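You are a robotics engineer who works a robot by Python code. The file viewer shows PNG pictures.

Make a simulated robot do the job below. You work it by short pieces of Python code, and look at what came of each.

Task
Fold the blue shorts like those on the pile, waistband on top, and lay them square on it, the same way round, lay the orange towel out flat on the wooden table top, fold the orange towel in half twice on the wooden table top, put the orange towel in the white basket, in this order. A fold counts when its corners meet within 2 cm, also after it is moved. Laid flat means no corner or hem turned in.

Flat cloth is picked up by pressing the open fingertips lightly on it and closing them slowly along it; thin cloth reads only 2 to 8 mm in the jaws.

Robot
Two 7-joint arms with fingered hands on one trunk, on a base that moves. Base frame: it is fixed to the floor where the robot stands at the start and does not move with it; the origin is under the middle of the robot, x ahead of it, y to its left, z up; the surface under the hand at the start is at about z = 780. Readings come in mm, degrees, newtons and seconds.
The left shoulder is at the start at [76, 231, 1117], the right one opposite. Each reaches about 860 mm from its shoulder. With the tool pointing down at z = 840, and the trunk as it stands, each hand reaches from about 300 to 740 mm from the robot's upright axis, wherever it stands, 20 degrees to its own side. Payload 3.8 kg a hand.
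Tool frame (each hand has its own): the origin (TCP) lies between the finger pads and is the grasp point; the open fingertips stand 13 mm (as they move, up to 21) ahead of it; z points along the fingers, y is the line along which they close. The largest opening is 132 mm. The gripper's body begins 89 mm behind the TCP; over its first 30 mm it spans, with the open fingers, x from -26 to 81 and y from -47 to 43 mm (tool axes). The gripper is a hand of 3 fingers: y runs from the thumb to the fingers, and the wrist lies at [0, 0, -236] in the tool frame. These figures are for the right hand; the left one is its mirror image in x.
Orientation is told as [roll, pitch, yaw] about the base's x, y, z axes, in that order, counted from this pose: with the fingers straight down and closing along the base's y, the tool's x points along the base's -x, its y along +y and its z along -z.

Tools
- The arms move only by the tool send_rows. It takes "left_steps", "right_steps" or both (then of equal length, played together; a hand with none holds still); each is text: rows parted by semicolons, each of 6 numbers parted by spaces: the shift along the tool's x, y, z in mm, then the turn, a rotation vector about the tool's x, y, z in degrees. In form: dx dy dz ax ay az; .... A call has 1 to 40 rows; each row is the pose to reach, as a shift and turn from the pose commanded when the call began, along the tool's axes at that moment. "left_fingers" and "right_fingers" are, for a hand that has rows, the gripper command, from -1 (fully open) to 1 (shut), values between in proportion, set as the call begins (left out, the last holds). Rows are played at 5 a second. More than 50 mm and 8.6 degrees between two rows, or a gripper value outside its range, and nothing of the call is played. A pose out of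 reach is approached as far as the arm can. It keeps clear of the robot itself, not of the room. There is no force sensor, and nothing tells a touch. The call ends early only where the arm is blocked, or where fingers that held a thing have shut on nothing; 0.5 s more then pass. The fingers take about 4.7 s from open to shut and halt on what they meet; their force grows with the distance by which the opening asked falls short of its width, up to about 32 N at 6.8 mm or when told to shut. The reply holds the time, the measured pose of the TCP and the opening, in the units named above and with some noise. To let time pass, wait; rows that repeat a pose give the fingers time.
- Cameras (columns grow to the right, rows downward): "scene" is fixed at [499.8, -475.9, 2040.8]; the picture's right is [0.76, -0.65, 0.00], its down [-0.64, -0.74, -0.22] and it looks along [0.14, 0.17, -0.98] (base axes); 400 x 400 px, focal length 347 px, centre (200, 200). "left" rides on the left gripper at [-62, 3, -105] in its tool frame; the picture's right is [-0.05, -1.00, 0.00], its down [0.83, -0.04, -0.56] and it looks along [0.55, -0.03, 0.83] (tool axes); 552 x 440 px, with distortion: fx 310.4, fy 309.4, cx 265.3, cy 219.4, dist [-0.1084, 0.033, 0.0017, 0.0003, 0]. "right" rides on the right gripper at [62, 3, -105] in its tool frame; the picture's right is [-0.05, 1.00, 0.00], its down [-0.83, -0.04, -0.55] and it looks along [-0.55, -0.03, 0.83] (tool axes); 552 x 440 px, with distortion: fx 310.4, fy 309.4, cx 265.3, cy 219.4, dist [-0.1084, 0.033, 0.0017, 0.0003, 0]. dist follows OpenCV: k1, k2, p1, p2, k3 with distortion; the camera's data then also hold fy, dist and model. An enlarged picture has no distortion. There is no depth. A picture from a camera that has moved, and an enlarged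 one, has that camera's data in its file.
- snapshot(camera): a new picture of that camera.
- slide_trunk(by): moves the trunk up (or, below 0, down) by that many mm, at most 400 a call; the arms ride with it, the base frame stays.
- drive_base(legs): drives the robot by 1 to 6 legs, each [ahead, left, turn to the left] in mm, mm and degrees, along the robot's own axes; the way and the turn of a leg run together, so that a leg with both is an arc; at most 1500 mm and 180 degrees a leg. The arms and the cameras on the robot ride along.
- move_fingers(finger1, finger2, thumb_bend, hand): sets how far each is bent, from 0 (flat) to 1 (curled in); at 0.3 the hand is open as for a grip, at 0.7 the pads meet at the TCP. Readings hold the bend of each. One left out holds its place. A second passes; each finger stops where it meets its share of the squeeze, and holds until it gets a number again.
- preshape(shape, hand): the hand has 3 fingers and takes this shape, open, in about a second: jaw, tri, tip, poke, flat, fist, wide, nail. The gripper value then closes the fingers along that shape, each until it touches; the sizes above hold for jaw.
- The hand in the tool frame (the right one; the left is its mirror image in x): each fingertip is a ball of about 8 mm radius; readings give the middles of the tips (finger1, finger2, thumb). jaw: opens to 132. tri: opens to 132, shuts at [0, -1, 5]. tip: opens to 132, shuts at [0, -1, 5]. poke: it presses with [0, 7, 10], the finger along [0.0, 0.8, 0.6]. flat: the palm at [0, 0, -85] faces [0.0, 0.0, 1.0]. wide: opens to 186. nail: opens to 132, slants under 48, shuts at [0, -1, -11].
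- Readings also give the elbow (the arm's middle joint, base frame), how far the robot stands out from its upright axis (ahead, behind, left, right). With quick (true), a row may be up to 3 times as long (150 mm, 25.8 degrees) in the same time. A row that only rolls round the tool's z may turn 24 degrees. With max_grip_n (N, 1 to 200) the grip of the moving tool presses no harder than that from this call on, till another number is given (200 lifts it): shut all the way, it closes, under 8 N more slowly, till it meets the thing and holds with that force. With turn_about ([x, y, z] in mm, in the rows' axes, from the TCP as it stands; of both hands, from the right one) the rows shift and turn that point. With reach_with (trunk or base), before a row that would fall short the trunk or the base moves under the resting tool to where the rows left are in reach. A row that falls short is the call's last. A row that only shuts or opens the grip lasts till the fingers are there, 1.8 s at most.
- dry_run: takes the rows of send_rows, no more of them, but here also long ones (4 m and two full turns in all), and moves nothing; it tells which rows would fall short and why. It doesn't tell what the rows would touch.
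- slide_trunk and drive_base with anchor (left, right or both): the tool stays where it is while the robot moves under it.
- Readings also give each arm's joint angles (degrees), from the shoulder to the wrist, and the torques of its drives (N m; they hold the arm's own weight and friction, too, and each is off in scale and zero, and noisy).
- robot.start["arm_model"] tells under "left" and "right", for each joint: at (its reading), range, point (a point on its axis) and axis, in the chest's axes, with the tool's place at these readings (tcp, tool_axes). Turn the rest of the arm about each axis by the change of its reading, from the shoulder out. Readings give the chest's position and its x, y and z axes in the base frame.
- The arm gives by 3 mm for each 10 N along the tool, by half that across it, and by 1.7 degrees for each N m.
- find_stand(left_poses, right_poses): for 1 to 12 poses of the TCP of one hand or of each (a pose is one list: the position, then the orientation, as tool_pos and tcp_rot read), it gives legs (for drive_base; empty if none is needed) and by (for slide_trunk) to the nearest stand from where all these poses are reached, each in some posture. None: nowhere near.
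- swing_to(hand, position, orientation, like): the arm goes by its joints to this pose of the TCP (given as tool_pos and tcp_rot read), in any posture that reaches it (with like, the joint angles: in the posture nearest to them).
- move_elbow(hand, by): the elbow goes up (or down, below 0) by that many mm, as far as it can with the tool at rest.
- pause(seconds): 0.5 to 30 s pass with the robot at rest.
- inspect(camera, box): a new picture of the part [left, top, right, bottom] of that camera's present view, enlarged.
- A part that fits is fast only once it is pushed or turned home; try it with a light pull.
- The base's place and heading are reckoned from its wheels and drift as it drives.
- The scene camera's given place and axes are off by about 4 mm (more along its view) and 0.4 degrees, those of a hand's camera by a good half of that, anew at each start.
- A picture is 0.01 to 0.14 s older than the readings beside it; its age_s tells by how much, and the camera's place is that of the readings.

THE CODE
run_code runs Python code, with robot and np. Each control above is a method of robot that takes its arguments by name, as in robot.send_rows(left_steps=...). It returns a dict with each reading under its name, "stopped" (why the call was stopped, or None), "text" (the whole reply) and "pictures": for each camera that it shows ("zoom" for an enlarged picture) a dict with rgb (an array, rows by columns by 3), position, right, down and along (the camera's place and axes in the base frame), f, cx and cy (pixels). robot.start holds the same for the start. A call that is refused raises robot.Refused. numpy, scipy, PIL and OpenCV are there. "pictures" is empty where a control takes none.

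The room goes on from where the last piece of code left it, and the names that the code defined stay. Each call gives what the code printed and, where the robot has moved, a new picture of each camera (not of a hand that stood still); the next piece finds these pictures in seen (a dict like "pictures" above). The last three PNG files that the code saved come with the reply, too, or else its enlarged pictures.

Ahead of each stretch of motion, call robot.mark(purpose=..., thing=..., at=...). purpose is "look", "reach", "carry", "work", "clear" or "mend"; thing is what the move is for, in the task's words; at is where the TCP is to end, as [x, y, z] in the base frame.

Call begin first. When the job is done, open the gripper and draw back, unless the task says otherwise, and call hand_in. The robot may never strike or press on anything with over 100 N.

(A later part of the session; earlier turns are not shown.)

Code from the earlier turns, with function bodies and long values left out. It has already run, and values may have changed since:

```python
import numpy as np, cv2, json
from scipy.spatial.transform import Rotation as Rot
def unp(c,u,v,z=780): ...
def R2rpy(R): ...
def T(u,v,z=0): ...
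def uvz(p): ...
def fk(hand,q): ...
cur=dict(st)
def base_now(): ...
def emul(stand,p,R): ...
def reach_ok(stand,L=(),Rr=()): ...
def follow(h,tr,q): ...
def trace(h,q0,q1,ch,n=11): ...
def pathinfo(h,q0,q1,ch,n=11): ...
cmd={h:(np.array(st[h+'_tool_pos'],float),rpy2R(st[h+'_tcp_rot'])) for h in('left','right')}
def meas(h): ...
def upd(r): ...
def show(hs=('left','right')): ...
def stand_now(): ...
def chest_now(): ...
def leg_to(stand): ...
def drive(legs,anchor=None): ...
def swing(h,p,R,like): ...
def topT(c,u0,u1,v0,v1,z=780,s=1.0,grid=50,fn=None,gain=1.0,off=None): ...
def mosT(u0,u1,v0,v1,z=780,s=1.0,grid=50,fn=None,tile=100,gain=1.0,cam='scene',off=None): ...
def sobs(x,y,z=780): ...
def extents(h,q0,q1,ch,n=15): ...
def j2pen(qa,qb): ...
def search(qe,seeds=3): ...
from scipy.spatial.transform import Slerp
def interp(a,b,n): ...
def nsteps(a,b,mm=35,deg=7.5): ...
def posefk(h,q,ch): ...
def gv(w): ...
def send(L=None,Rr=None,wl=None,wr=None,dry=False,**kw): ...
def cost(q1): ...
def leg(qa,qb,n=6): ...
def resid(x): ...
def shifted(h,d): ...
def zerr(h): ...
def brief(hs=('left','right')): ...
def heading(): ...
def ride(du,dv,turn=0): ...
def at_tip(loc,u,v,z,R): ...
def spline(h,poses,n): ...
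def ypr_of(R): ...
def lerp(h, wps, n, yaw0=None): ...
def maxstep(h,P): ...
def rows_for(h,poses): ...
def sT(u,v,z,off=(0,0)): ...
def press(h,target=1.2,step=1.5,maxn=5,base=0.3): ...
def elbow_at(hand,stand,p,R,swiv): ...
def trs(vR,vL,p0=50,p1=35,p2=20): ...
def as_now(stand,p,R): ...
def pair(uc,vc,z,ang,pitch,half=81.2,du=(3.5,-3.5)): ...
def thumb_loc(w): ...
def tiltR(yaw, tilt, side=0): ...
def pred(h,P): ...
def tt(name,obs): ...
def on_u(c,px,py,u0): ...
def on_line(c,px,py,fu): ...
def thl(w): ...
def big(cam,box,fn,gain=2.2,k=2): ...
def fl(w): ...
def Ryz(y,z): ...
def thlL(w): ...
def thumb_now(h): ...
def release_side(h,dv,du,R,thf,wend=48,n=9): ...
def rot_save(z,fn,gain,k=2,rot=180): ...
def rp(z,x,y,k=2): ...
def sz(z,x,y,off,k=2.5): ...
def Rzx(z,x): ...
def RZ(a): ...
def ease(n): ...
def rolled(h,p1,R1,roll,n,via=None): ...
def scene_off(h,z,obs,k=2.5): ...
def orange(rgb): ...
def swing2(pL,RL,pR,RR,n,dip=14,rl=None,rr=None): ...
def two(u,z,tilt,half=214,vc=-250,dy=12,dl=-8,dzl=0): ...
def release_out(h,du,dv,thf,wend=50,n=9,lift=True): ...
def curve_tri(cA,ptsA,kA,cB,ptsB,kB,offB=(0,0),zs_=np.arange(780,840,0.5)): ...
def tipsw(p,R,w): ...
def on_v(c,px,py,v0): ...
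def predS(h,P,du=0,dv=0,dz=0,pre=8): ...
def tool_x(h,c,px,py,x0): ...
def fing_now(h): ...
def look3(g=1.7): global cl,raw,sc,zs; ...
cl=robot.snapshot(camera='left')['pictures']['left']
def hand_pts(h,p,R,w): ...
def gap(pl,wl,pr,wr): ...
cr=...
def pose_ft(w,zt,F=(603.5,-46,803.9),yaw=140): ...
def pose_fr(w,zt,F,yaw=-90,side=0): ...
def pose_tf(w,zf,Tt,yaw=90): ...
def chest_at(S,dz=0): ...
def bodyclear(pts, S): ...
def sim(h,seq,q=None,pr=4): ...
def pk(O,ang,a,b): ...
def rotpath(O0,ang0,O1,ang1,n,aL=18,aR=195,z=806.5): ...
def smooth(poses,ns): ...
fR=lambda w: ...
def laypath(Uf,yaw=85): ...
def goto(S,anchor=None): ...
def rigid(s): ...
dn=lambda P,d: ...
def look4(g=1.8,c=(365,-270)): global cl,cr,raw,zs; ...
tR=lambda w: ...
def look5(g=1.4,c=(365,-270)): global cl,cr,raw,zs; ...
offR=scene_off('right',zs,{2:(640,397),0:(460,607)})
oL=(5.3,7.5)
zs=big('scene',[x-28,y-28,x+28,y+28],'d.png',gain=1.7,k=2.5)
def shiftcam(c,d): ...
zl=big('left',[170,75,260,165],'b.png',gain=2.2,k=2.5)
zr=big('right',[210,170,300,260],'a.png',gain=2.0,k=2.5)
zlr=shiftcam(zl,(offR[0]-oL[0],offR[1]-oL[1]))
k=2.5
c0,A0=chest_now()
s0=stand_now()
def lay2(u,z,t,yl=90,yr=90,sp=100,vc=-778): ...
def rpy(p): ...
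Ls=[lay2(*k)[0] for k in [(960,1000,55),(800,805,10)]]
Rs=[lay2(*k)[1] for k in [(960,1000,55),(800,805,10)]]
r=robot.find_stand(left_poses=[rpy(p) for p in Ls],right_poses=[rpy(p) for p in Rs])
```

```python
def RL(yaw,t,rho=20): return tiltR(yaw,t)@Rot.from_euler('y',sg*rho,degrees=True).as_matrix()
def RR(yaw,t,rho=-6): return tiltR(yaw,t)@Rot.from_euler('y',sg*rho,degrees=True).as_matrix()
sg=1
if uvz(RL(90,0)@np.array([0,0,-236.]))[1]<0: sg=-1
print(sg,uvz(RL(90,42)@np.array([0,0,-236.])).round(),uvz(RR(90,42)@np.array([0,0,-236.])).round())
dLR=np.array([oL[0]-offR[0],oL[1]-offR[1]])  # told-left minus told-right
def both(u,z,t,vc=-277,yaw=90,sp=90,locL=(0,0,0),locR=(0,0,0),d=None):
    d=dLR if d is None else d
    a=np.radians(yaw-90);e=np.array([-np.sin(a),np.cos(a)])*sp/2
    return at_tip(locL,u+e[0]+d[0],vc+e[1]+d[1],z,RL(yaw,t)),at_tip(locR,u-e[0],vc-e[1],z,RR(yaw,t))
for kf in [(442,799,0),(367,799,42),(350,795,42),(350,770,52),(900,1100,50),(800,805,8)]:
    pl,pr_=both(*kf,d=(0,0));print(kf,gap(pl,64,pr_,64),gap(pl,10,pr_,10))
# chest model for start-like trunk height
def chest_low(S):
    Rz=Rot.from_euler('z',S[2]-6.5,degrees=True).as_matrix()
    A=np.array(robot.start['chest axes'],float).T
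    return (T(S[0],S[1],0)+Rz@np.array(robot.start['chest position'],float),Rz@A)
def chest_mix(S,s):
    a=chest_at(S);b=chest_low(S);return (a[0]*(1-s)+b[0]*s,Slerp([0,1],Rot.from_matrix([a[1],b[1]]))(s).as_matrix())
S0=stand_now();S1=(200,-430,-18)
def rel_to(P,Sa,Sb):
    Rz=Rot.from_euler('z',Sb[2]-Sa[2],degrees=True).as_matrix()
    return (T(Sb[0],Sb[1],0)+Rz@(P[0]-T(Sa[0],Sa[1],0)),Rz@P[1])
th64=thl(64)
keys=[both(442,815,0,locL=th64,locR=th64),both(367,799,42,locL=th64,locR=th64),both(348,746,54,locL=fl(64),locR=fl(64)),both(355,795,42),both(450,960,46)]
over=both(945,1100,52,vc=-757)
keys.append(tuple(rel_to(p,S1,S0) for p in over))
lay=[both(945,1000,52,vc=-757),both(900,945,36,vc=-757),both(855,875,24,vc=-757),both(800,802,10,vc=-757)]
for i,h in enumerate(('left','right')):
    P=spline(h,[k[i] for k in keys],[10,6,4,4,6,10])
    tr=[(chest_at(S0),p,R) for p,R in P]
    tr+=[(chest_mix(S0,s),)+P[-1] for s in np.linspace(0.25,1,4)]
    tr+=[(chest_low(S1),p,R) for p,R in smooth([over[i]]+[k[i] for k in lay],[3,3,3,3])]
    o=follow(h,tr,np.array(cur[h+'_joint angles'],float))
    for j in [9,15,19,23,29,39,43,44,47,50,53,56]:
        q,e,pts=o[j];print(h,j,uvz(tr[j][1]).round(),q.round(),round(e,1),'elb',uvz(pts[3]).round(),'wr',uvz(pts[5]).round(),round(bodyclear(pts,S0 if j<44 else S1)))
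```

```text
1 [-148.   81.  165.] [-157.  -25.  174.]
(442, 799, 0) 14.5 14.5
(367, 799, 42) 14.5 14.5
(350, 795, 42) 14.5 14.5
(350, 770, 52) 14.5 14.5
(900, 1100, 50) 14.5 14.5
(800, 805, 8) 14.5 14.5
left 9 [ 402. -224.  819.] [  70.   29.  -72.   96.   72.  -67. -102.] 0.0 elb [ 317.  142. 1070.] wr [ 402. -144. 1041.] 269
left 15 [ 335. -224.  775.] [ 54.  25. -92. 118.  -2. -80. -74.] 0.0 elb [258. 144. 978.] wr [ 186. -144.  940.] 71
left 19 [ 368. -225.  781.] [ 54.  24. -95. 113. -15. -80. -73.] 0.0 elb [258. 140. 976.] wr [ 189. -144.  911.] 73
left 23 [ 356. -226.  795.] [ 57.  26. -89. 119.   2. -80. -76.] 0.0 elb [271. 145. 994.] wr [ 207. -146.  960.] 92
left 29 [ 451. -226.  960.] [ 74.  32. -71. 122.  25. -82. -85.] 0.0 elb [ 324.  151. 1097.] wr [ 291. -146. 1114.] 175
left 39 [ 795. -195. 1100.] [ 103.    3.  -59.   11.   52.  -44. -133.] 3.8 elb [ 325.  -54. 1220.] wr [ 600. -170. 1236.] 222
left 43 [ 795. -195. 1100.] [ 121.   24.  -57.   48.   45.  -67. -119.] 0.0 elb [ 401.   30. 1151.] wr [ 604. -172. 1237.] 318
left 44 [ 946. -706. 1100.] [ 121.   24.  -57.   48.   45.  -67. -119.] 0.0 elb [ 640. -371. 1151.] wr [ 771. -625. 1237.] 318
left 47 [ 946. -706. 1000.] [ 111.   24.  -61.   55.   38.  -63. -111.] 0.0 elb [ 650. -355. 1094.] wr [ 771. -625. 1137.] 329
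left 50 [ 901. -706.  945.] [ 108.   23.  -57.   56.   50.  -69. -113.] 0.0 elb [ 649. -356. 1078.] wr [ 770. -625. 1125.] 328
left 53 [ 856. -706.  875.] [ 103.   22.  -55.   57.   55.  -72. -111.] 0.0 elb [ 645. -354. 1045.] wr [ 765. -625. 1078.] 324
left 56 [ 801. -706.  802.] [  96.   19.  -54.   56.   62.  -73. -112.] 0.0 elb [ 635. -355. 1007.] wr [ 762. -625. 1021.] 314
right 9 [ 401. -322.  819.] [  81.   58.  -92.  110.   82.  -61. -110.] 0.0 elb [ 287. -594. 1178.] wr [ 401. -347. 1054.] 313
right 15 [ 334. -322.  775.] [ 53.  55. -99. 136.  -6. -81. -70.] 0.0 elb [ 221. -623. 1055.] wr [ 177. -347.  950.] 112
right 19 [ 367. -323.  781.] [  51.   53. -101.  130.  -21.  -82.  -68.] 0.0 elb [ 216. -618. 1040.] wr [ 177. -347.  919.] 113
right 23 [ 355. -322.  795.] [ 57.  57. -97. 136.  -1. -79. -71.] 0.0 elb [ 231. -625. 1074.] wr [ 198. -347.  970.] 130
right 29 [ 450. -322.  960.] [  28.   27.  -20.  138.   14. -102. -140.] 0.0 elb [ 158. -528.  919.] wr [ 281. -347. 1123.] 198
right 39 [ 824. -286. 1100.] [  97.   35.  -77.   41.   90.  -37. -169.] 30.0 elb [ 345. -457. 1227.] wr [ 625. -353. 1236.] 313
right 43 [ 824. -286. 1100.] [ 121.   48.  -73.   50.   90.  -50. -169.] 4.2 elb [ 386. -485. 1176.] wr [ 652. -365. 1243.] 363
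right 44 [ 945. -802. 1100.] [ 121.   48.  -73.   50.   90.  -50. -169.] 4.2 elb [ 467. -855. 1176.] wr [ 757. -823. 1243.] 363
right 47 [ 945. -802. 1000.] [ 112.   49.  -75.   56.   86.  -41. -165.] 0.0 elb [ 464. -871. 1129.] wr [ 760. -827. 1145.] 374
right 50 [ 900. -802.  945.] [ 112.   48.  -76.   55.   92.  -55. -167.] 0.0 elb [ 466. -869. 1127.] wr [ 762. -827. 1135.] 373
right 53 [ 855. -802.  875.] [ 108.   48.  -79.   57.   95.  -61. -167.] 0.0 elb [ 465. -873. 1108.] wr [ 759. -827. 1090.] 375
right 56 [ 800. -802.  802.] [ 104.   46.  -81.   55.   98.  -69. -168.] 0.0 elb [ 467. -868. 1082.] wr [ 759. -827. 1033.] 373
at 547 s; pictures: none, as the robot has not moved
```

```python
DY=-14
def both(u,z,t,vc=-277,yaw=90,sp=90,locL=(0,0,0),locR=(0,0,0),d=None):
    d=dLR if d is None else d
    a=np.radians(yaw-90);e=np.array([-np.sin(a),np.cos(a)])*sp/2
    return at_tip(locL,u+e[0]+d[0],vc+e[1]+d[1],z,RL(yaw+DY,t)),at_tip(locR,u-e[0],vc-e[1],z,RR(yaw+DY,t))
for kf in [(442,799,0),(367,799,42),(350,770,52),(800,805,8)]:
    pl,pr_=both(*kf,d=(0,0));print(kf,gap(pl,64,pr_,64),gap(pl,10,pr_,10))
def vline(u): return -762-(u-760)*np.tan(np.radians(5))
def simall(S1,verbose=True):
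    keys=[both(442,815,0,locL=th64,locR=th64),both(367,799,42,locL=th64,locR=th64),both(348,746,52,locL=fl(64),locR=fl(64)),both(355,795,42),both(410,890,38),both(500,1000,42),both(580,1100,48)]
    over=both(945,1100,52,vc=vline(945),yaw=85)
    ext=tuple(rel_to(p,S1,S0) for p in over)
    lay=[both(u,z,t,vc=vline(u),yaw=85) for u,z,t in [(945,1000,52),(900,945,36),(855,875,24),(800,802,10)]]
    for i,h in enumerate(('left','right')):
        P=spline(h,[k[i] for k in keys],[12,8,4,4,8,8,8])
        tr=[(chest_at(S0),p,R) for p,R in P]
        tr+=[(chest_mix(S0,s),)+P[-1] for s in np.linspace(0.25,1,4)]
        tr+=[(chest_low(S0),p,R) for p,R in smooth([P[-1],ext[i]],[10])[1:]]
        n0=len(tr)
        tr+=[(chest_low(S1),p,R) for p,R in smooth([over[i]]+[k[i] for k in lay],[3,3,3,3])]
        o=follow(h,tr,np.array(cur[h+'_joint angles'],float))
        for j in [11,19,23,27,35,43,51,55,60,n0-1,n0,n0+3,n0+6,n0+9,n0+12]:
            q,e,pts=o[j];print(h,j,uvz(tr[j][1]).round(),q.round(),round(e,1),'elb',uvz(pts[3]).round(),'wr',uvz(pts[5]).round(),round(bodyclear(pts,S0 if j<n0 else S1)))
simall((200,-420,-17))
```

```text
(442, 799, 0) 16.2 16.2
(367, 799, 42) 17.3 17.3
(350, 770, 52) 17.5 17.5
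(800, 805, 8) 16.4 16.4
left 11 [ 404. -215.  819.] [  69.   29.  -70.   92.   78.  -70. -122.] 0.0 elb [ 316.  142. 1068.] wr [ 423. -136. 1041.] 279
left 19 [ 336. -217.  775.] [ 45.  32. -81. 121.   1. -64. -97.] 0.0 elb [222. 196. 963.] wr [ 212. -102.  940.] 101
left 23 [ 369. -230.  780.] [ 43.  30. -81. 115. -11. -60. -95.] 0.0 elb [216. 188. 954.] wr [ 219. -109.  917.] 107
left 27 [ 356. -226.  795.] [ 48.  31. -79. 120.   6. -65. -98.] 0.0 elb [239. 187. 975.] wr [ 231. -112.  960.] 119
left 35 [ 411. -226.  890.] [  62.   35.  -69.  121.   31.  -69. -102.] 0.0 elb [ 293.  184. 1047.] wr [ 298. -115. 1065.] 184
left 43 [ 501. -226. 1000.] [  75.   38.  -60.  112.   47.  -66. -112.] 0.0 elb [ 323.  179. 1121.] wr [ 376. -112. 1165.] 261
left 51 [ 581. -226. 1100.] [  85.   38.  -55.   97.   57.  -63. -124.] 0.0 elb [ 337.  163. 1175.] wr [ 440. -108. 1249.] 306
left 55 [ 581. -226. 1100.] [ 108.   43.  -45.  105.   62.  -78. -121.] 0.0 elb [ 396.  155. 1114.] wr [ 440. -108. 1249.] 325
left 60 [ 694. -232. 1100.] [ 111.   36.  -49.   79.   58.  -70. -132.] 0.0 elb [ 404.  110. 1120.] wr [ 537. -129. 1243.] 353
left 65 [ 808. -238. 1100.] [ 121.   19.  -49.   34.   60.  -55. -151.] 0.0 elb [ 397.    7. 1150.] wr [ 636. -151. 1237.] 308
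left 66 [ 950. -728. 1100.] [ 121.   19.  -49.   34.   60.  -55. -151.] 0.0 elb [ 629. -373. 1150.] wr [ 811. -594. 1237.] 308
left 69 [ 950. -728. 1000.] [ 110.   21.  -53.   44.   53.  -49. -143.] 0.0 elb [ 642. -352. 1087.] wr [ 811. -594. 1137.] 322
left 72 [ 905. -724.  945.] [ 109.   18.  -51.   41.   61.  -61. -144.] 0.0 elb [ 636. -364. 1080.] wr [ 808. -605. 1125.] 315
left 75 [ 860. -720.  875.] [ 105.   16.  -51.   41.   65.  -66. -143.] 0.0 elb [ 630. -369. 1054.] wr [ 801. -614. 1078.] 309
left 78 [ 805. -715.  802.] [ 102.   10.  -50.   34.   70.  -71. -145.] 0.0 elb [ 614. -388. 1028.] wr [ 795. -626. 1021.] 293
right 11 [ 402. -312.  819.] [ 78.  56. -88. 111.  78. -64. -93.] 0.0 elb [ 287. -592. 1163.] wr [ 396. -336. 1054.] 306
right 19 [ 335. -314.  775.] [  60.   45. -104.  133.    2.  -96.  -54.] 0.0 elb [ 263. -569. 1046.] wr [ 176. -300.  950.] 89
right 23 [ 368. -327.  780.] [  60.   44. -107.  128.   -8.  -98.  -53.] 0.0 elb [ 263. -568. 1045.] wr [ 182. -307.  925.] 97
right 27 [ 355. -322.  795.] [  63.   48. -102.  134.    6.  -94.  -55.] 0.0 elb [ 268. -580. 1071.] wr [ 196. -308.  970.] 111
right 35 [ 410. -322.  890.] [ 76.  57. -89. 137.  30. -87. -63.] 0.0 elb [ 282. -598. 1158.] wr [ 264. -311. 1075.] 174
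right 43 [ 500. -322. 1000.] [ 89.  61. -81. 127.  47. -82. -77.] 0.0 elb [ 284. -596. 1229.] wr [ 341. -308. 1175.] 247
right 51 [ 580. -322. 1100.] [ 98.  60. -77. 113.  54. -79. -90.] 0.0 elb [ 289. -579. 1270.] wr [ 405. -304. 1257.] 301
right 55 [ 580. -322. 1100.] [120.  69. -64. 119.  65. -93. -94.] 0.0 elb [ 328. -587. 1198.] wr [ 405. -304. 1257.] 307
right 60 [ 704. -327. 1100.] [ 117.   63.  -66.   93.   60.  -76. -115.] 0.0 elb [ 351. -561. 1179.] wr [ 522. -326. 1251.] 379
right 65 [ 827. -331. 1100.] [ 118.   48.  -66.   55.   65.  -59. -143.] 0.0 elb [ 388. -487. 1166.] wr [ 641. -350. 1245.] 365
right 66 [ 941. -823. 1100.] [ 118.   48.  -66.   55.   65.  -59. -143.] 0.0 elb [ 475. -843. 1166.] wr [ 758. -786. 1245.] 365
right 69 [ 941. -823. 1000.] [ 109.   49.  -68.   62.   58.  -52. -134.] 0.0 elb [ 470. -861. 1117.] wr [ 758. -786. 1145.] 376
right 72 [ 896. -819.  945.] [ 107.   49.  -67.   61.   71.  -63. -141.] 0.0 elb [ 467. -865. 1110.] wr [ 757. -798. 1135.] 377
right 75 [ 851. -815.  875.] [ 103.   50.  -68.   63.   77.  -68. -142.] 0.0 elb [ 461. -873. 1087.] wr [ 753. -807. 1090.] 380
right 78 [ 796. -810.  802.] [  97.   49.  -68.   61.   84.  -74. -145.] 0.0 elb [ 456. -874. 1059.] wr [ 749. -820. 1033.] 379
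at 547 s; pictures: none, as the robot has not moved
```

```python
k1=both(442,835,0,locL=th64,locR=th64);k2=both(442,813,0,locL=th64,locR=th64)
Lm=(T(410,-165,868),Slerp([0,1],Rot.from_matrix([cmd['left'][1],k1[0][1]]))(0.5).as_matrix())
PL=spline('left',[Lm,k1[0],k2[0]],[7,7,2])
PR=spline('right',[at_tip(th64,436,-318,842,RR(78,18)),k1[1],k2[1]],[6,8,2])
ws=[max(64,92-5.6*(i+1)) for i in range(16)]
print([gap(a,w,b,64) for a,b,w in zip(PL,PR,ws)])
for a,b,w in list(zip(PL,PR,ws))[::3]:
    print([x.round().tolist() for x in tipsw(*a,w)],[x.round().tolist() for x in tipsw(*b,64)])
r=send(L=PL,Rr=PR,dry=True)
pred('left',PL);pred('right',PR)
```

```text
[np.float64(36.3), np.float64(34.2), np.float64(37.8), np.float64(45.5), np.float64(49.5), np.float64(52.2), np.float64(54.9), np.float64(57.4), np.float64(59.8), np.float64(63.1), np.float64(47.6), np.float64(34.4), np.float64(25.6), np.float64(23.5), np.float64(23.4), np.float64(23.5)]
[[421.0, -103.0, 826.0], [408.0, -193.0, 873.0]] [[423.0, -270.0, 839.0], [358.0, -262.0, 793.0]]
[[434.0, -122.0, 843.0], [391.0, -188.0, 878.0]] [[432.0, -307.0, 843.0], [361.0, -294.0, 809.0]]
[[442.0, -145.0, 851.0], [379.0, -188.0, 876.0]] [[437.0, -319.0, 842.0], [362.0, -302.0, 819.0]]
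[[445.0, -181.0, 850.0], [368.0, -199.0, 864.0]] [[440.0, -321.0, 840.0], [363.0, -303.0, 827.0]]
[[444.0, -219.0, 840.0], [364.0, -209.0, 843.0]] [[442.0, -322.0, 836.0], [364.0, -302.0, 833.0]]
[[443.0, -226.0, 813.0], [365.0, -207.0, 812.0]] [[442.0, -322.0, 813.0], [364.0, -302.0, 813.0]]
every row is in reach
left fingertips at the last pose, as now bent (base frame): [[330.0, -232.0, 810.0], [322.0, -253.0, 818.0], [428.0, -280.0, 815.0]]
right fingertips at the last pose, as now bent (base frame): [[324.0, -353.0, 813.0], [332.0, -330.0, 816.0], [404.0, -370.0, 815.0]]
left [ 414. -146.  854.] [ 58.  42. -56. 104.  77. -70. -33.] 0.0 elb [ 274.  226. 1051.]
left [ 413. -151.  862.] [ 60.  41. -57. 103.  80. -71. -47.] 0.0 elb [ 281.  221. 1059.]
left [ 412. -157.  867.] [ 62.  40. -58. 102.  81. -72. -61.] 0.0 elb [ 289.  212. 1066.]
left [ 410. -165.  868.] [ 64.  39. -60. 101.  82. -73. -75.] 0.0 elb [ 296.  202. 1071.]
left [ 408. -179.  865.] [ 66.  37. -62.  99.  82. -73. -88.] 0.0 elb [ 304.  186. 1074.]
left [ 405. -198.  857.] [  68.   33.  -64.   96.   81.  -73. -101.] 0.0 elb [ 312.  165. 1074.]
left [ 404. -212.  845.] [  70.   30.  -67.   94.   79.  -73. -114.] 0.0 elb [ 317.  148. 1074.]
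left [ 404. -215.  829.] [  69.   29.  -68.   92.   78.  -71. -121.] 0.0 elb [ 317.  143. 1070.]
left [ 404. -215.  817.] [  68.   29.  -69.   91.   77.  -70. -122.] 0.0 elb [ 314.  141. 1064.]
right [ 388. -266.  820.] [ 76.  42. -98. 128.  28. -87. -60.] 0.0 elb [ 314. -529. 1118.]
right [ 392. -290.  827.] [ 77.  50. -95. 129.  36. -79. -65.] 0.0 elb [ 301. -566. 1142.]
right [ 396. -307.  832.] [ 78.  56. -93. 127.  46. -71. -70.] 0.0 elb [ 289. -589. 1161.]
right [ 398. -310.  835.] [ 79.  58. -92. 124.  55. -67. -75.] 0.0 elb [ 285. -596. 1171.]
right [ 399. -311.  837.] [ 80.  58. -91. 121.  63. -65. -80.] 0.0 elb [ 285. -597. 1176.]
right [ 401. -312.  838.] [ 80.  58. -90. 118.  70. -64. -86.] 0.0 elb [ 285. -596. 1179.]
right [ 402. -312.  839.] [ 81.  58. -89. 114.  77. -64. -91.] 0.0 elb [ 286. -595. 1179.]
right [ 402. -312.  832.] [ 80.  57. -88. 112.  80. -64. -93.] 0.0 elb [ 287. -593. 1174.]
right [ 402. -312.  817.] [ 78.  56. -89. 111.  78. -63. -93.] 0.0 elb [ 288. -591. 1166.]
at 547 s; pictures: scene
```

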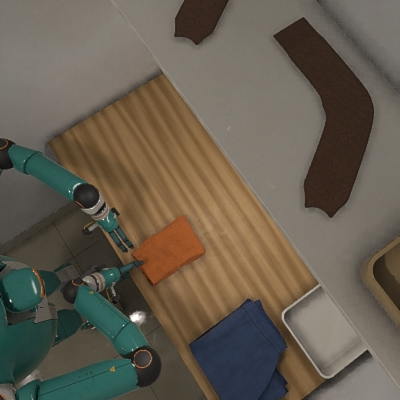

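```python
robot.mark(purpose='reach',thing='orange towel',at=[float(x) for x in PR[-1][0]])
r=send(L=PL,Rr=PR,wl=64);show()
look5(1.4,(420,-275))
```

```text
t 551.2 stopped None base [-17.6, -161.8, -6.5] chest [-34.9, -161.8, 1184.3]
left uvz [ 403.9 -215.4  819. ] err [ 0.3 -0.7  2.1] 0.3 w 63.4 q [68.0, 28.0, -68.0, 91.0, 77.0, -71.0, -122.0] elb [ 313.  140. 1063.]
   tips [[-11.9, 40.4, 4.7], [11.4, 40.1, 5.1], [0.4, -41.1, 4.1]] tq [14.29, 2.18, 6.49, 3.64, 0.13, 0.3, 0.06]
right uvz [ 403.3 -312.9  819.2] err [ 0.9 -0.7  1.9] 0.2 w 64.2 q [79.0, 56.0, -90.0, 110.0, 79.0, -62.0, -93.0] elb [ 288. -590. 1170.]
   tips [[12.0, 39.4, 5.0], [-12.2, 40.3, 4.6], [-0.3, -41.3, 4.3]] tq [15.48, 3.38, 5.05, 0.34, 0.03, 0.24, 0.02]
at 551 s; pictures: scene, right, left, a.png, b.png, c.png
```

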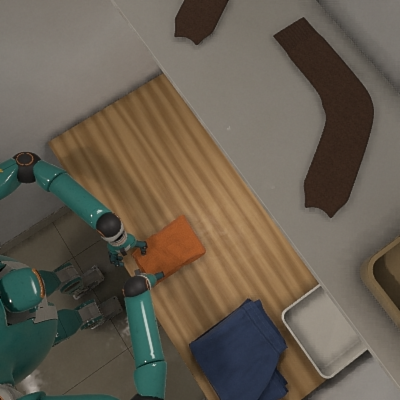

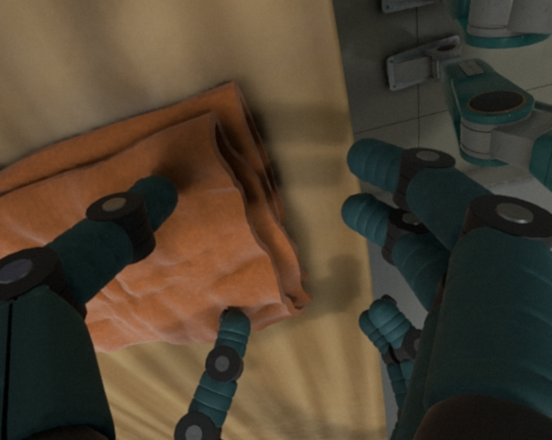

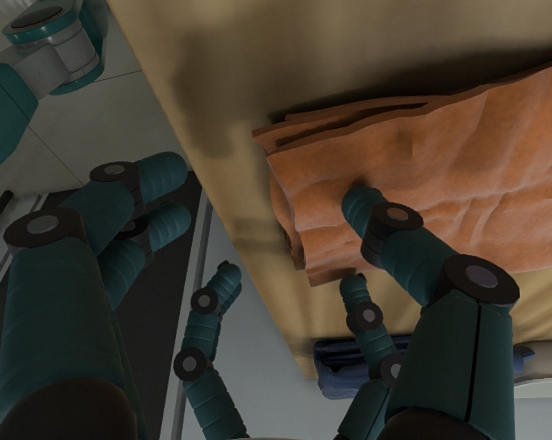

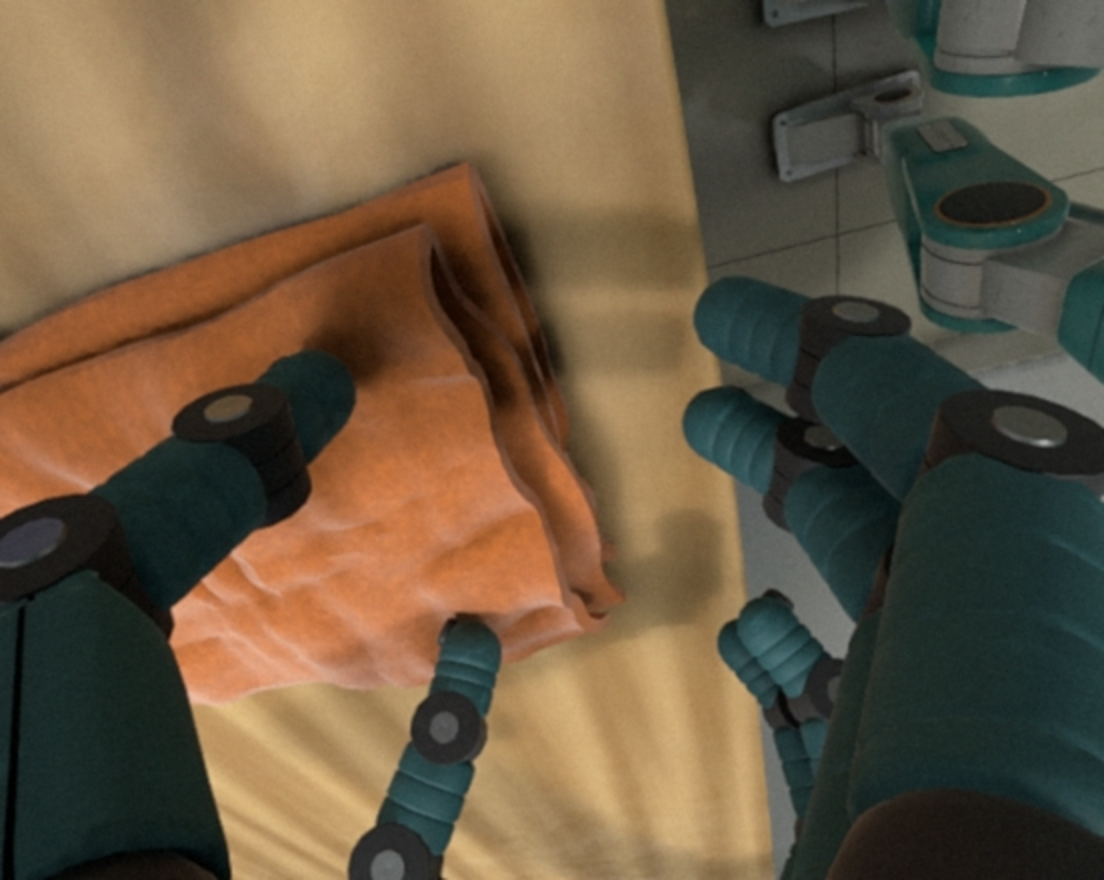

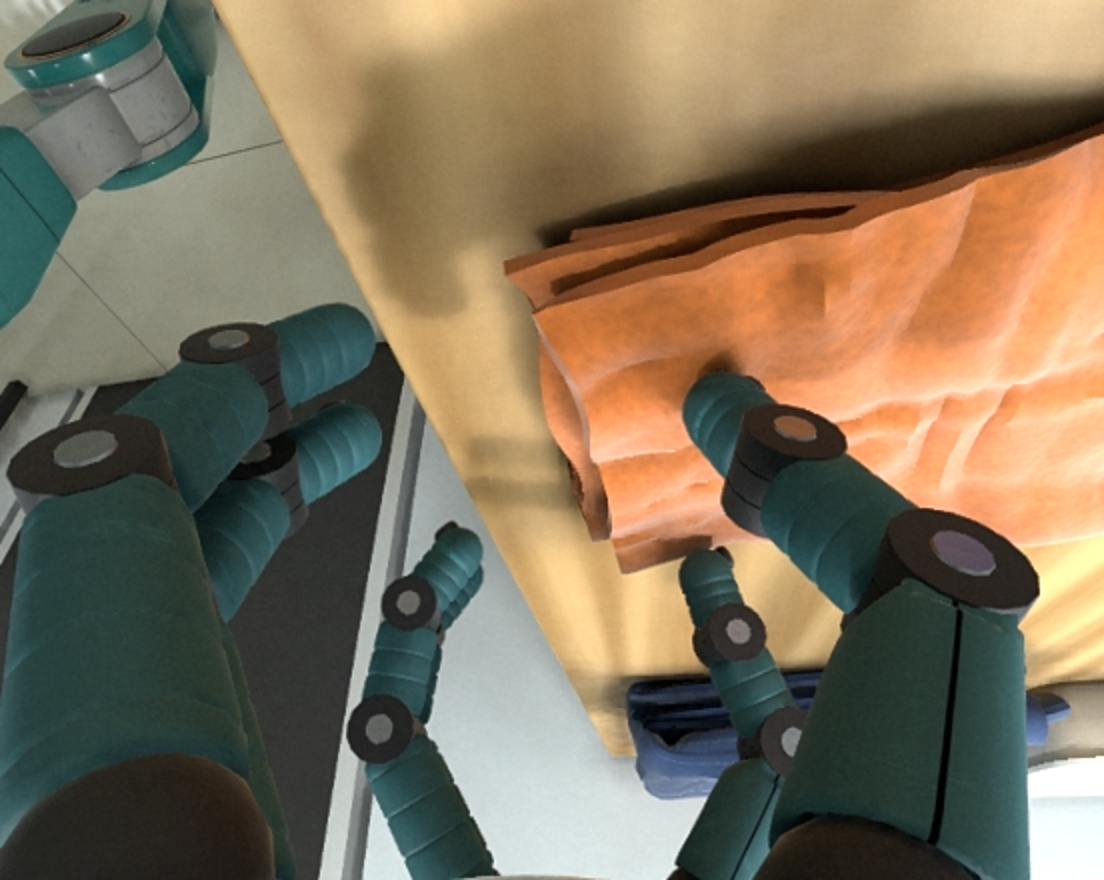

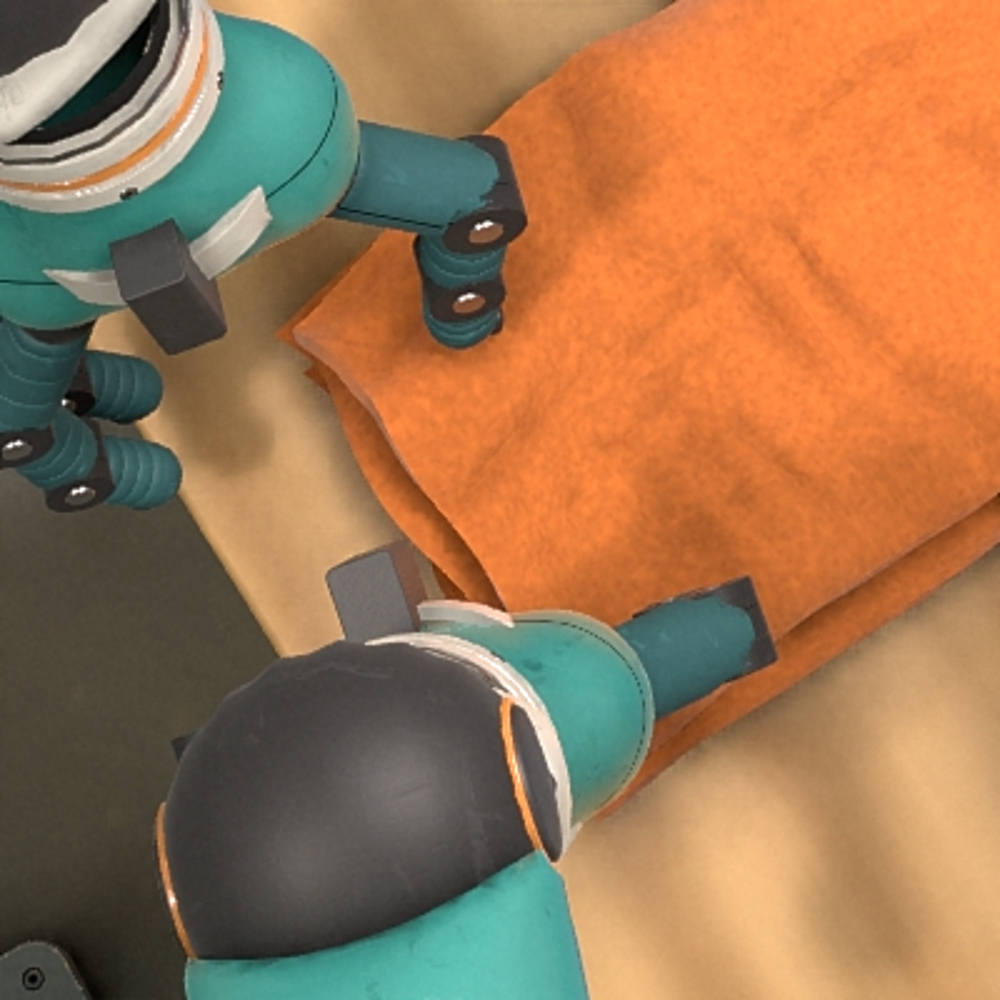

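```python
print('edge R',[uvz(unp(cr,x/2,y/2,780)).round(1).tolist() for x,y in [(665,5),(695,190),(740,520),(765,780)]])
print('edge L',[uvz(unp(cl,x/2,y/2,780)).round(1).tolist() for x,y in [(222,15),(330,245),(440,440),(570,680)]])
print('lower fold end R',uvz(unp(cr,468/2,165/2,789)).round(1),'upper',uvz(unp(cr,425/2,225/2,799)).round(1))
print('L3 L',uvz(unp(cl,505/2,275/2,796)).round(1),'L2',uvz(unp(cl,572/2,238/2,789)).round(1),'L4',uvz(unp(cl,535/2,316/2,806)).round(1))
print(thumb_now('left'),thumb_now('right'))
```

```text
edge R [[360.6, -367.9, 780.0], [360.4, -331.1, 780.0], [360.0, -220.0, 780.0], [360.4, 12.3, 780.0]]
edge L [[362.4, -148.4, 780.0], [360.3, -196.9, 780.0], [362.1, -272.9, 780.0], [362.8, -555.4, 780.0]]
lower fold end R [ 404.7 -352.4  789. ] upper [ 415.  -346.4  799. ]
L3 L [ 400.7 -200.7  796. ] L2 [ 414.6 -199.3  789. ] L4 [ 406.3 -203.8  806. ]
[ 443.02755465 -226.30048899  813.18793852] [ 442.6535655  -321.44547471  813.07316992]
at 551 s; pictures: none, as the robot has not moved
```

```python
def LR(uL,uR,z,t,locL,locR,vL=-227,vR=-325,zR=None):
    return at_tip(locL,uL,vL,z,RL(90+DY,t)),at_tip(locR,uR,vR,z if zR is None else zR,RR(90+DY,t))
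seq=[LR(446,448,806,0,th64,th64),LR(447,450,800,0,th64,th64),LR(447,450,798,0,th64,th64)]
ss=[0.08,0.2,0.34,0.48,0.62,0.75,0.87,0.96,1.0];ts=[0,2,7,14,21,28,34,39,42]
for s,t in zip(ss,ts): seq.append(LR(447-77*s,450-83*s,798,t,th64,th64))
PL=[a for a,b in seq];PR=[b for a,b in seq]
for a,b in seq[2::2]:
    print([uvz(a[0]+a[1]@np.array([x,40,5.])).round().tolist() for x in(-12,12)],[uvz(b[0]+b[1]@np.array([x,40,5.])).round().tolist() for x in(-12,12)],gap(a,64,b,64))
r=send(L=PL,Rr=PR,dry=True)
```

```text
[[371.0, -196.0, 793.0], [366.0, -218.0, 801.0]] [[375.0, -293.0, 799.0], [369.0, -317.0, 796.0]] 26.3
[[356.0, -196.0, 790.0], [350.0, -218.0, 798.0]] [[358.0, -293.0, 796.0], [352.0, -317.0, 793.0]] 26.1
[[338.0, -197.0, 774.0], [330.0, -219.0, 782.0]] [[337.0, -294.0, 779.0], [332.0, -317.0, 777.0]] 26.2
[[325.0, -199.0, 756.0], [316.0, -220.0, 763.0]] [[321.0, -296.0, 761.0], [317.0, -319.0, 758.0]] 26.3
[[318.0, -201.0, 743.0], [307.0, -222.0, 750.0]] [[312.0, -298.0, 748.0], [308.0, -321.0, 746.0]] 26.4
every row is in reach
left fingertips at the last pose, as now bent (base frame): [[293.0, -237.0, 742.0], [280.0, -257.0, 748.0], [342.0, -267.0, 800.0]]
right fingertips at the last pose, as now bent (base frame): [[269.0, -355.0, 744.0], [276.0, -332.0, 746.0], [328.0, -365.0, 800.0]]
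at 551 s; pictures: scene
```

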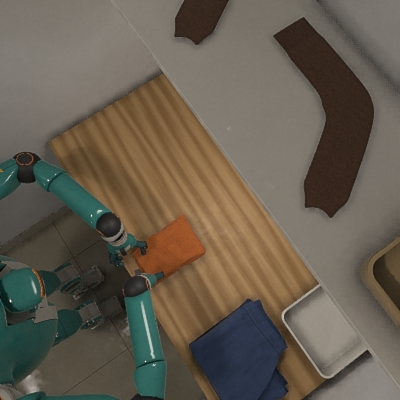

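```python
robot.mark(purpose='work',thing='orange towel',at=[float(x) for x in PR[-1][0]])
r=send(L=PL,Rr=PR);show()
look5(1.6,(390,-275))
```

```text
t 554.1 stopped None base [-17.6, -161.7, -6.5] chest [-34.6, -161.7, 1184.1]
left uvz [ 339.4 -217.7  775.3] err [ 0.9 -0.4  1.7] 0.5 w 62.9 q [47.0, 32.0, -84.0, 120.0, 1.0, -64.0, -94.0] elb [233. 193. 972.]
   tips [[-11.9, 40.4, 4.7], [11.4, 40.1, 5.1], [-0.2, -40.0, 3.7]] tq [9.13, 0.27, 4.14, 4.9, -0.39, 0.18, 0.09]
right uvz [ 335.8 -317.1  776.5] err [ 1.  -0.1  2.6] 0.4 w 64.1 q [63.0, 45.0, -107.0, 133.0, 2.0, -96.0, -51.0] elb [ 271. -566. 1059.]
   tips [[12.0, 39.4, 5.0], [-12.2, 40.3, 4.6], [-0.3, -41.3, 4.3]] tq [9.76, 2.88, 2.18, 2.46, 0.16, -0.1, 0.01]
at 554 s; pictures: scene, right, left, a.png, b.png, c.png
```

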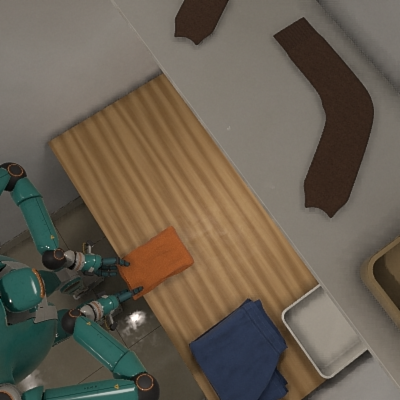

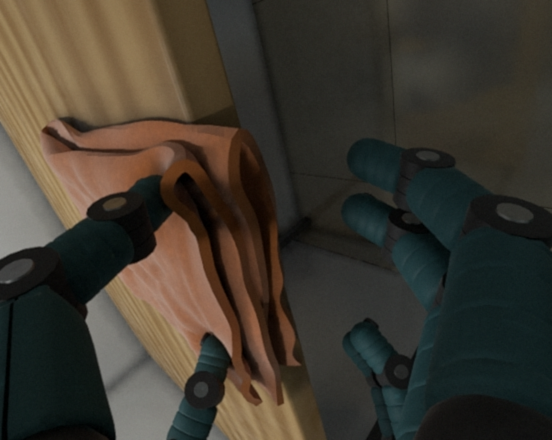

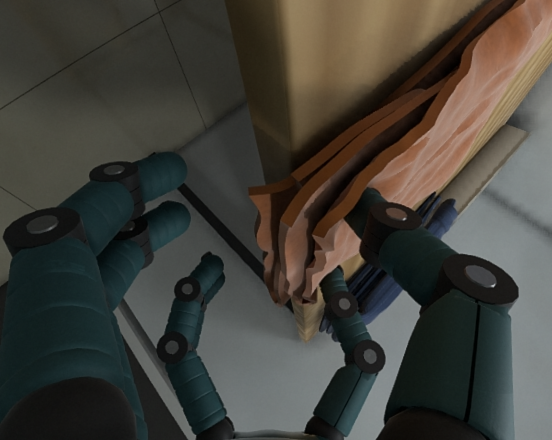

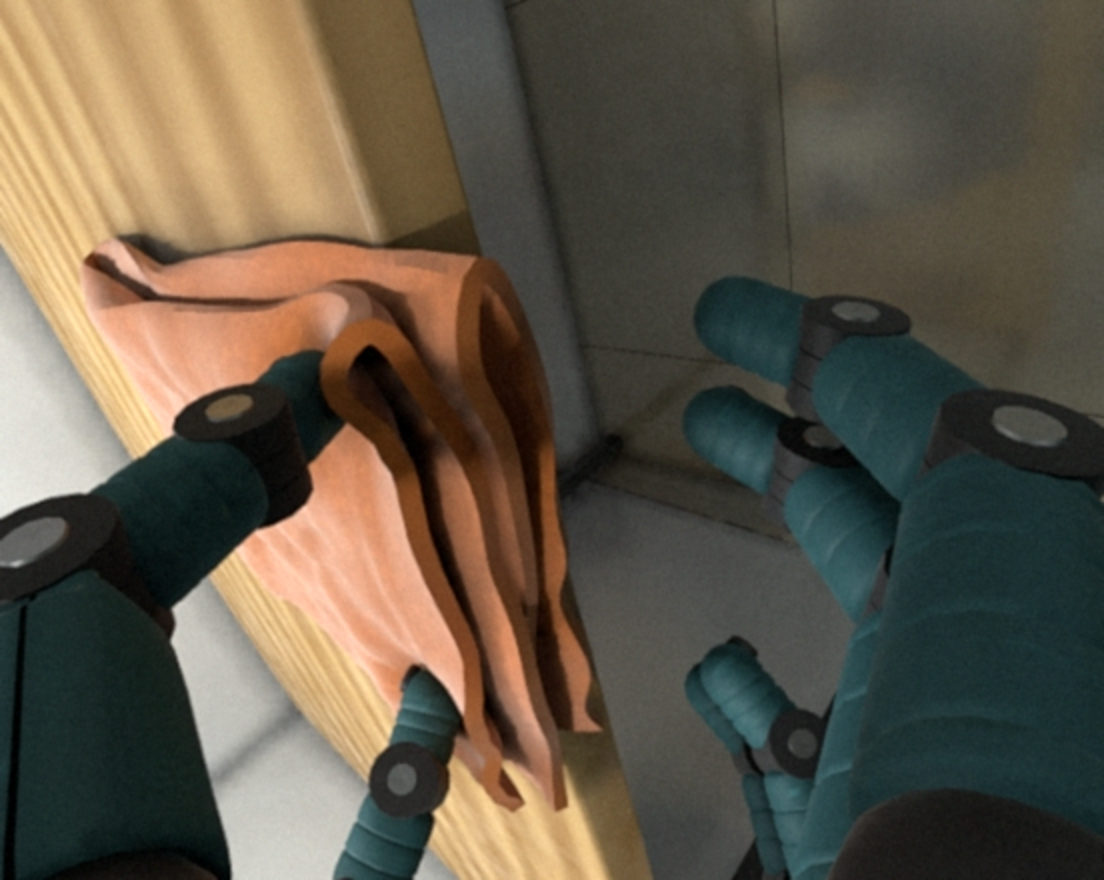

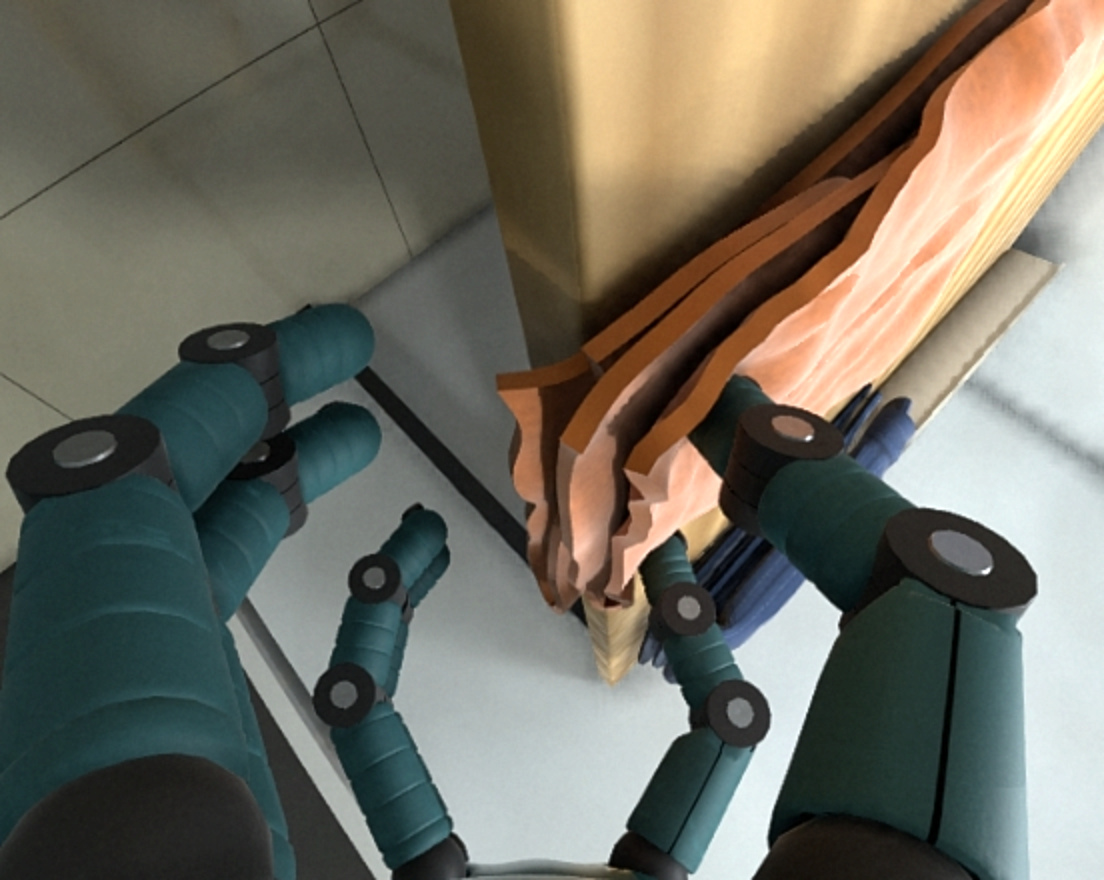

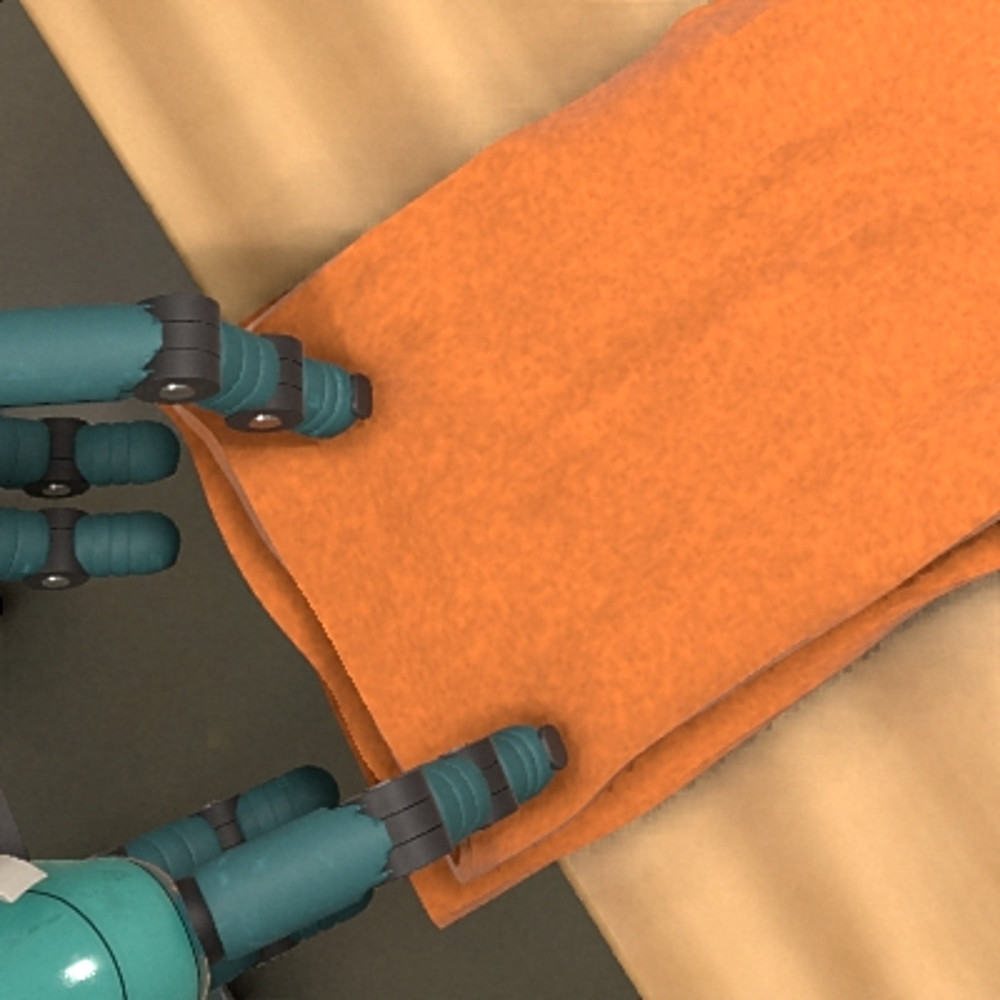

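```python
crl=shiftcam(cr,(dLR[0],dLR[1]))
tt('L1',[(cl,499/2,390/2),(crl,588/2,732/2)])
tt('L3',[(cl,577/2,452/2),(crl,556/2,810/2)])
tt('L4',[(cl,645/2,478/2),(crl,508/2,810/2)])
tt('lowfold',[(cr,483/2,257/2),sz(zs,441,928,offR)])
tt('upfold',[(cr,372/2,320/2),sz(zs,460,882,offR)])
print('L2',on_v(cl,598/2,362/2,-200) if True else '')
zl=big('left',[220,150,360,290],'b.png',gain=2.2,k=2.5)
print(thumb_now('left'),thumb_now('right'),fing_now('left'),fing_now('right'))
```

```text
L1 [ 337.8 -205.2  779.3] [5.6 5.6]
L3 [ 335.6 -198.2  800.2] [4.3 4.3]
L4 [ 342.1 -206.7  809. ] [5. 5.]
lowfold [ 328.3 -348.1  784.8] [2. 2.]
upfold [ 340.4 -342.9  800.4] [2.3 2.3]
L2 [348.0, -200.0, 786.0]
[ 369.37636348 -226.05193957  797.73118984] [ 367.48144685 -324.40256071  798.38894115] [ 312.16577466 -212.16230346  743.1827569 ] [ 309.26754281 -310.03933361  743.70391959]
at 554 s; pictures: b.png
```

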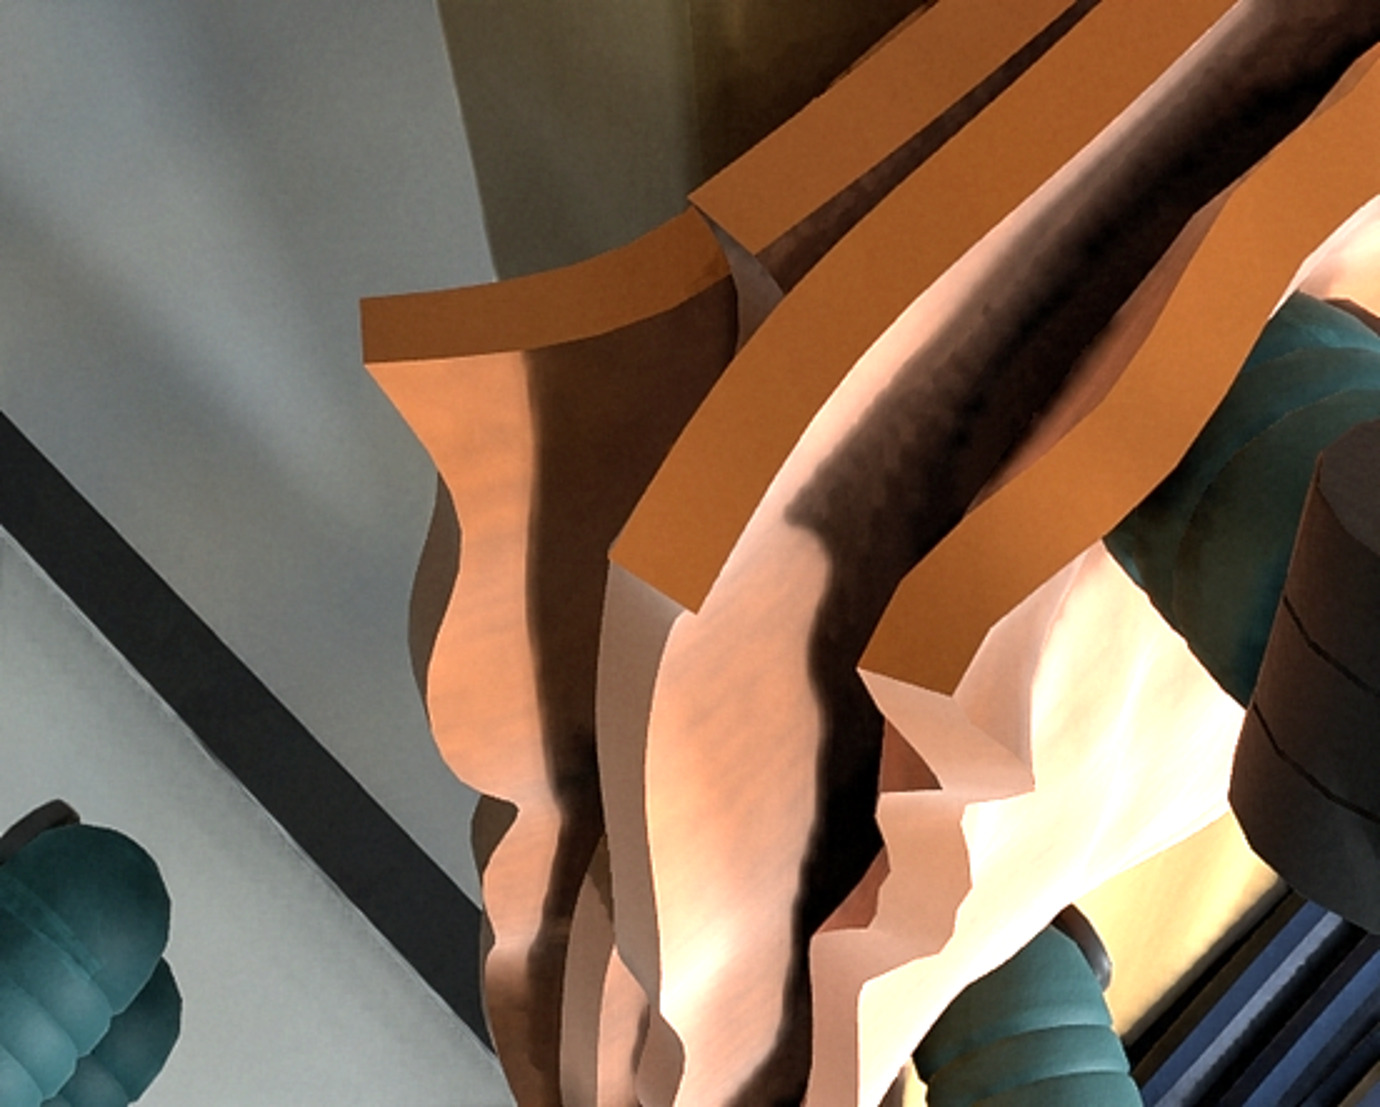

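```python
R42=RL(90+DY,42)
PL=[at_tip(th64,370,-227,806,R42),at_tip(th64,376,-228,811,R42),at_tip(th64,381,-229,806,R42),at_tip(th64,381.5,-229,798,R42),at_tip(th64,376,-229,798,R42),at_tip(th64,370,-229,798,R42)]
robot.mark(purpose='work',thing='orange towel',at=[float(x) for x in PL[-1][0]])
r=send(L=PL);show()
look5(1.6,(390,-275))
```

```text
t 555.8 stopped None base [-17.6, -161.7, -6.5] chest [-34.6, -161.7, 1184.0]
left uvz [ 339.5 -219.4  775.8] err [ 1.  -0.1  2.2] 0.4 w 64.4 q [48.0, 32.0, -84.0, 120.0, 1.0, -65.0, -94.0] elb [233. 191. 972.]
   tips [[-11.9, 40.4, 4.7], [11.4, 40.1, 5.1], [0.1, -41.3, 3.9]] tq [9.81, 1.22, 4.66, 4.78, -0.43, 0.38, 0.03]
right uvz [ 335.5 -317.4  776.4] err [ 0.7 -0.3  2.5] 0.5 w 64.0 q [63.0, 45.0, -107.0, 133.0, 2.0, -96.0, -51.0] elb [ 271. -566. 1058.]
   tips [[12.0, 39.4, 5.0], [-12.2, 40.3, 4.6], [-0.3, -41.3, 4.3]] tq [9.96, 3.11, 2.42, 2.53, 0.11, -0.01, 0.0]
at 556 s; pictures: scene, a.png, b.png, c.png
```

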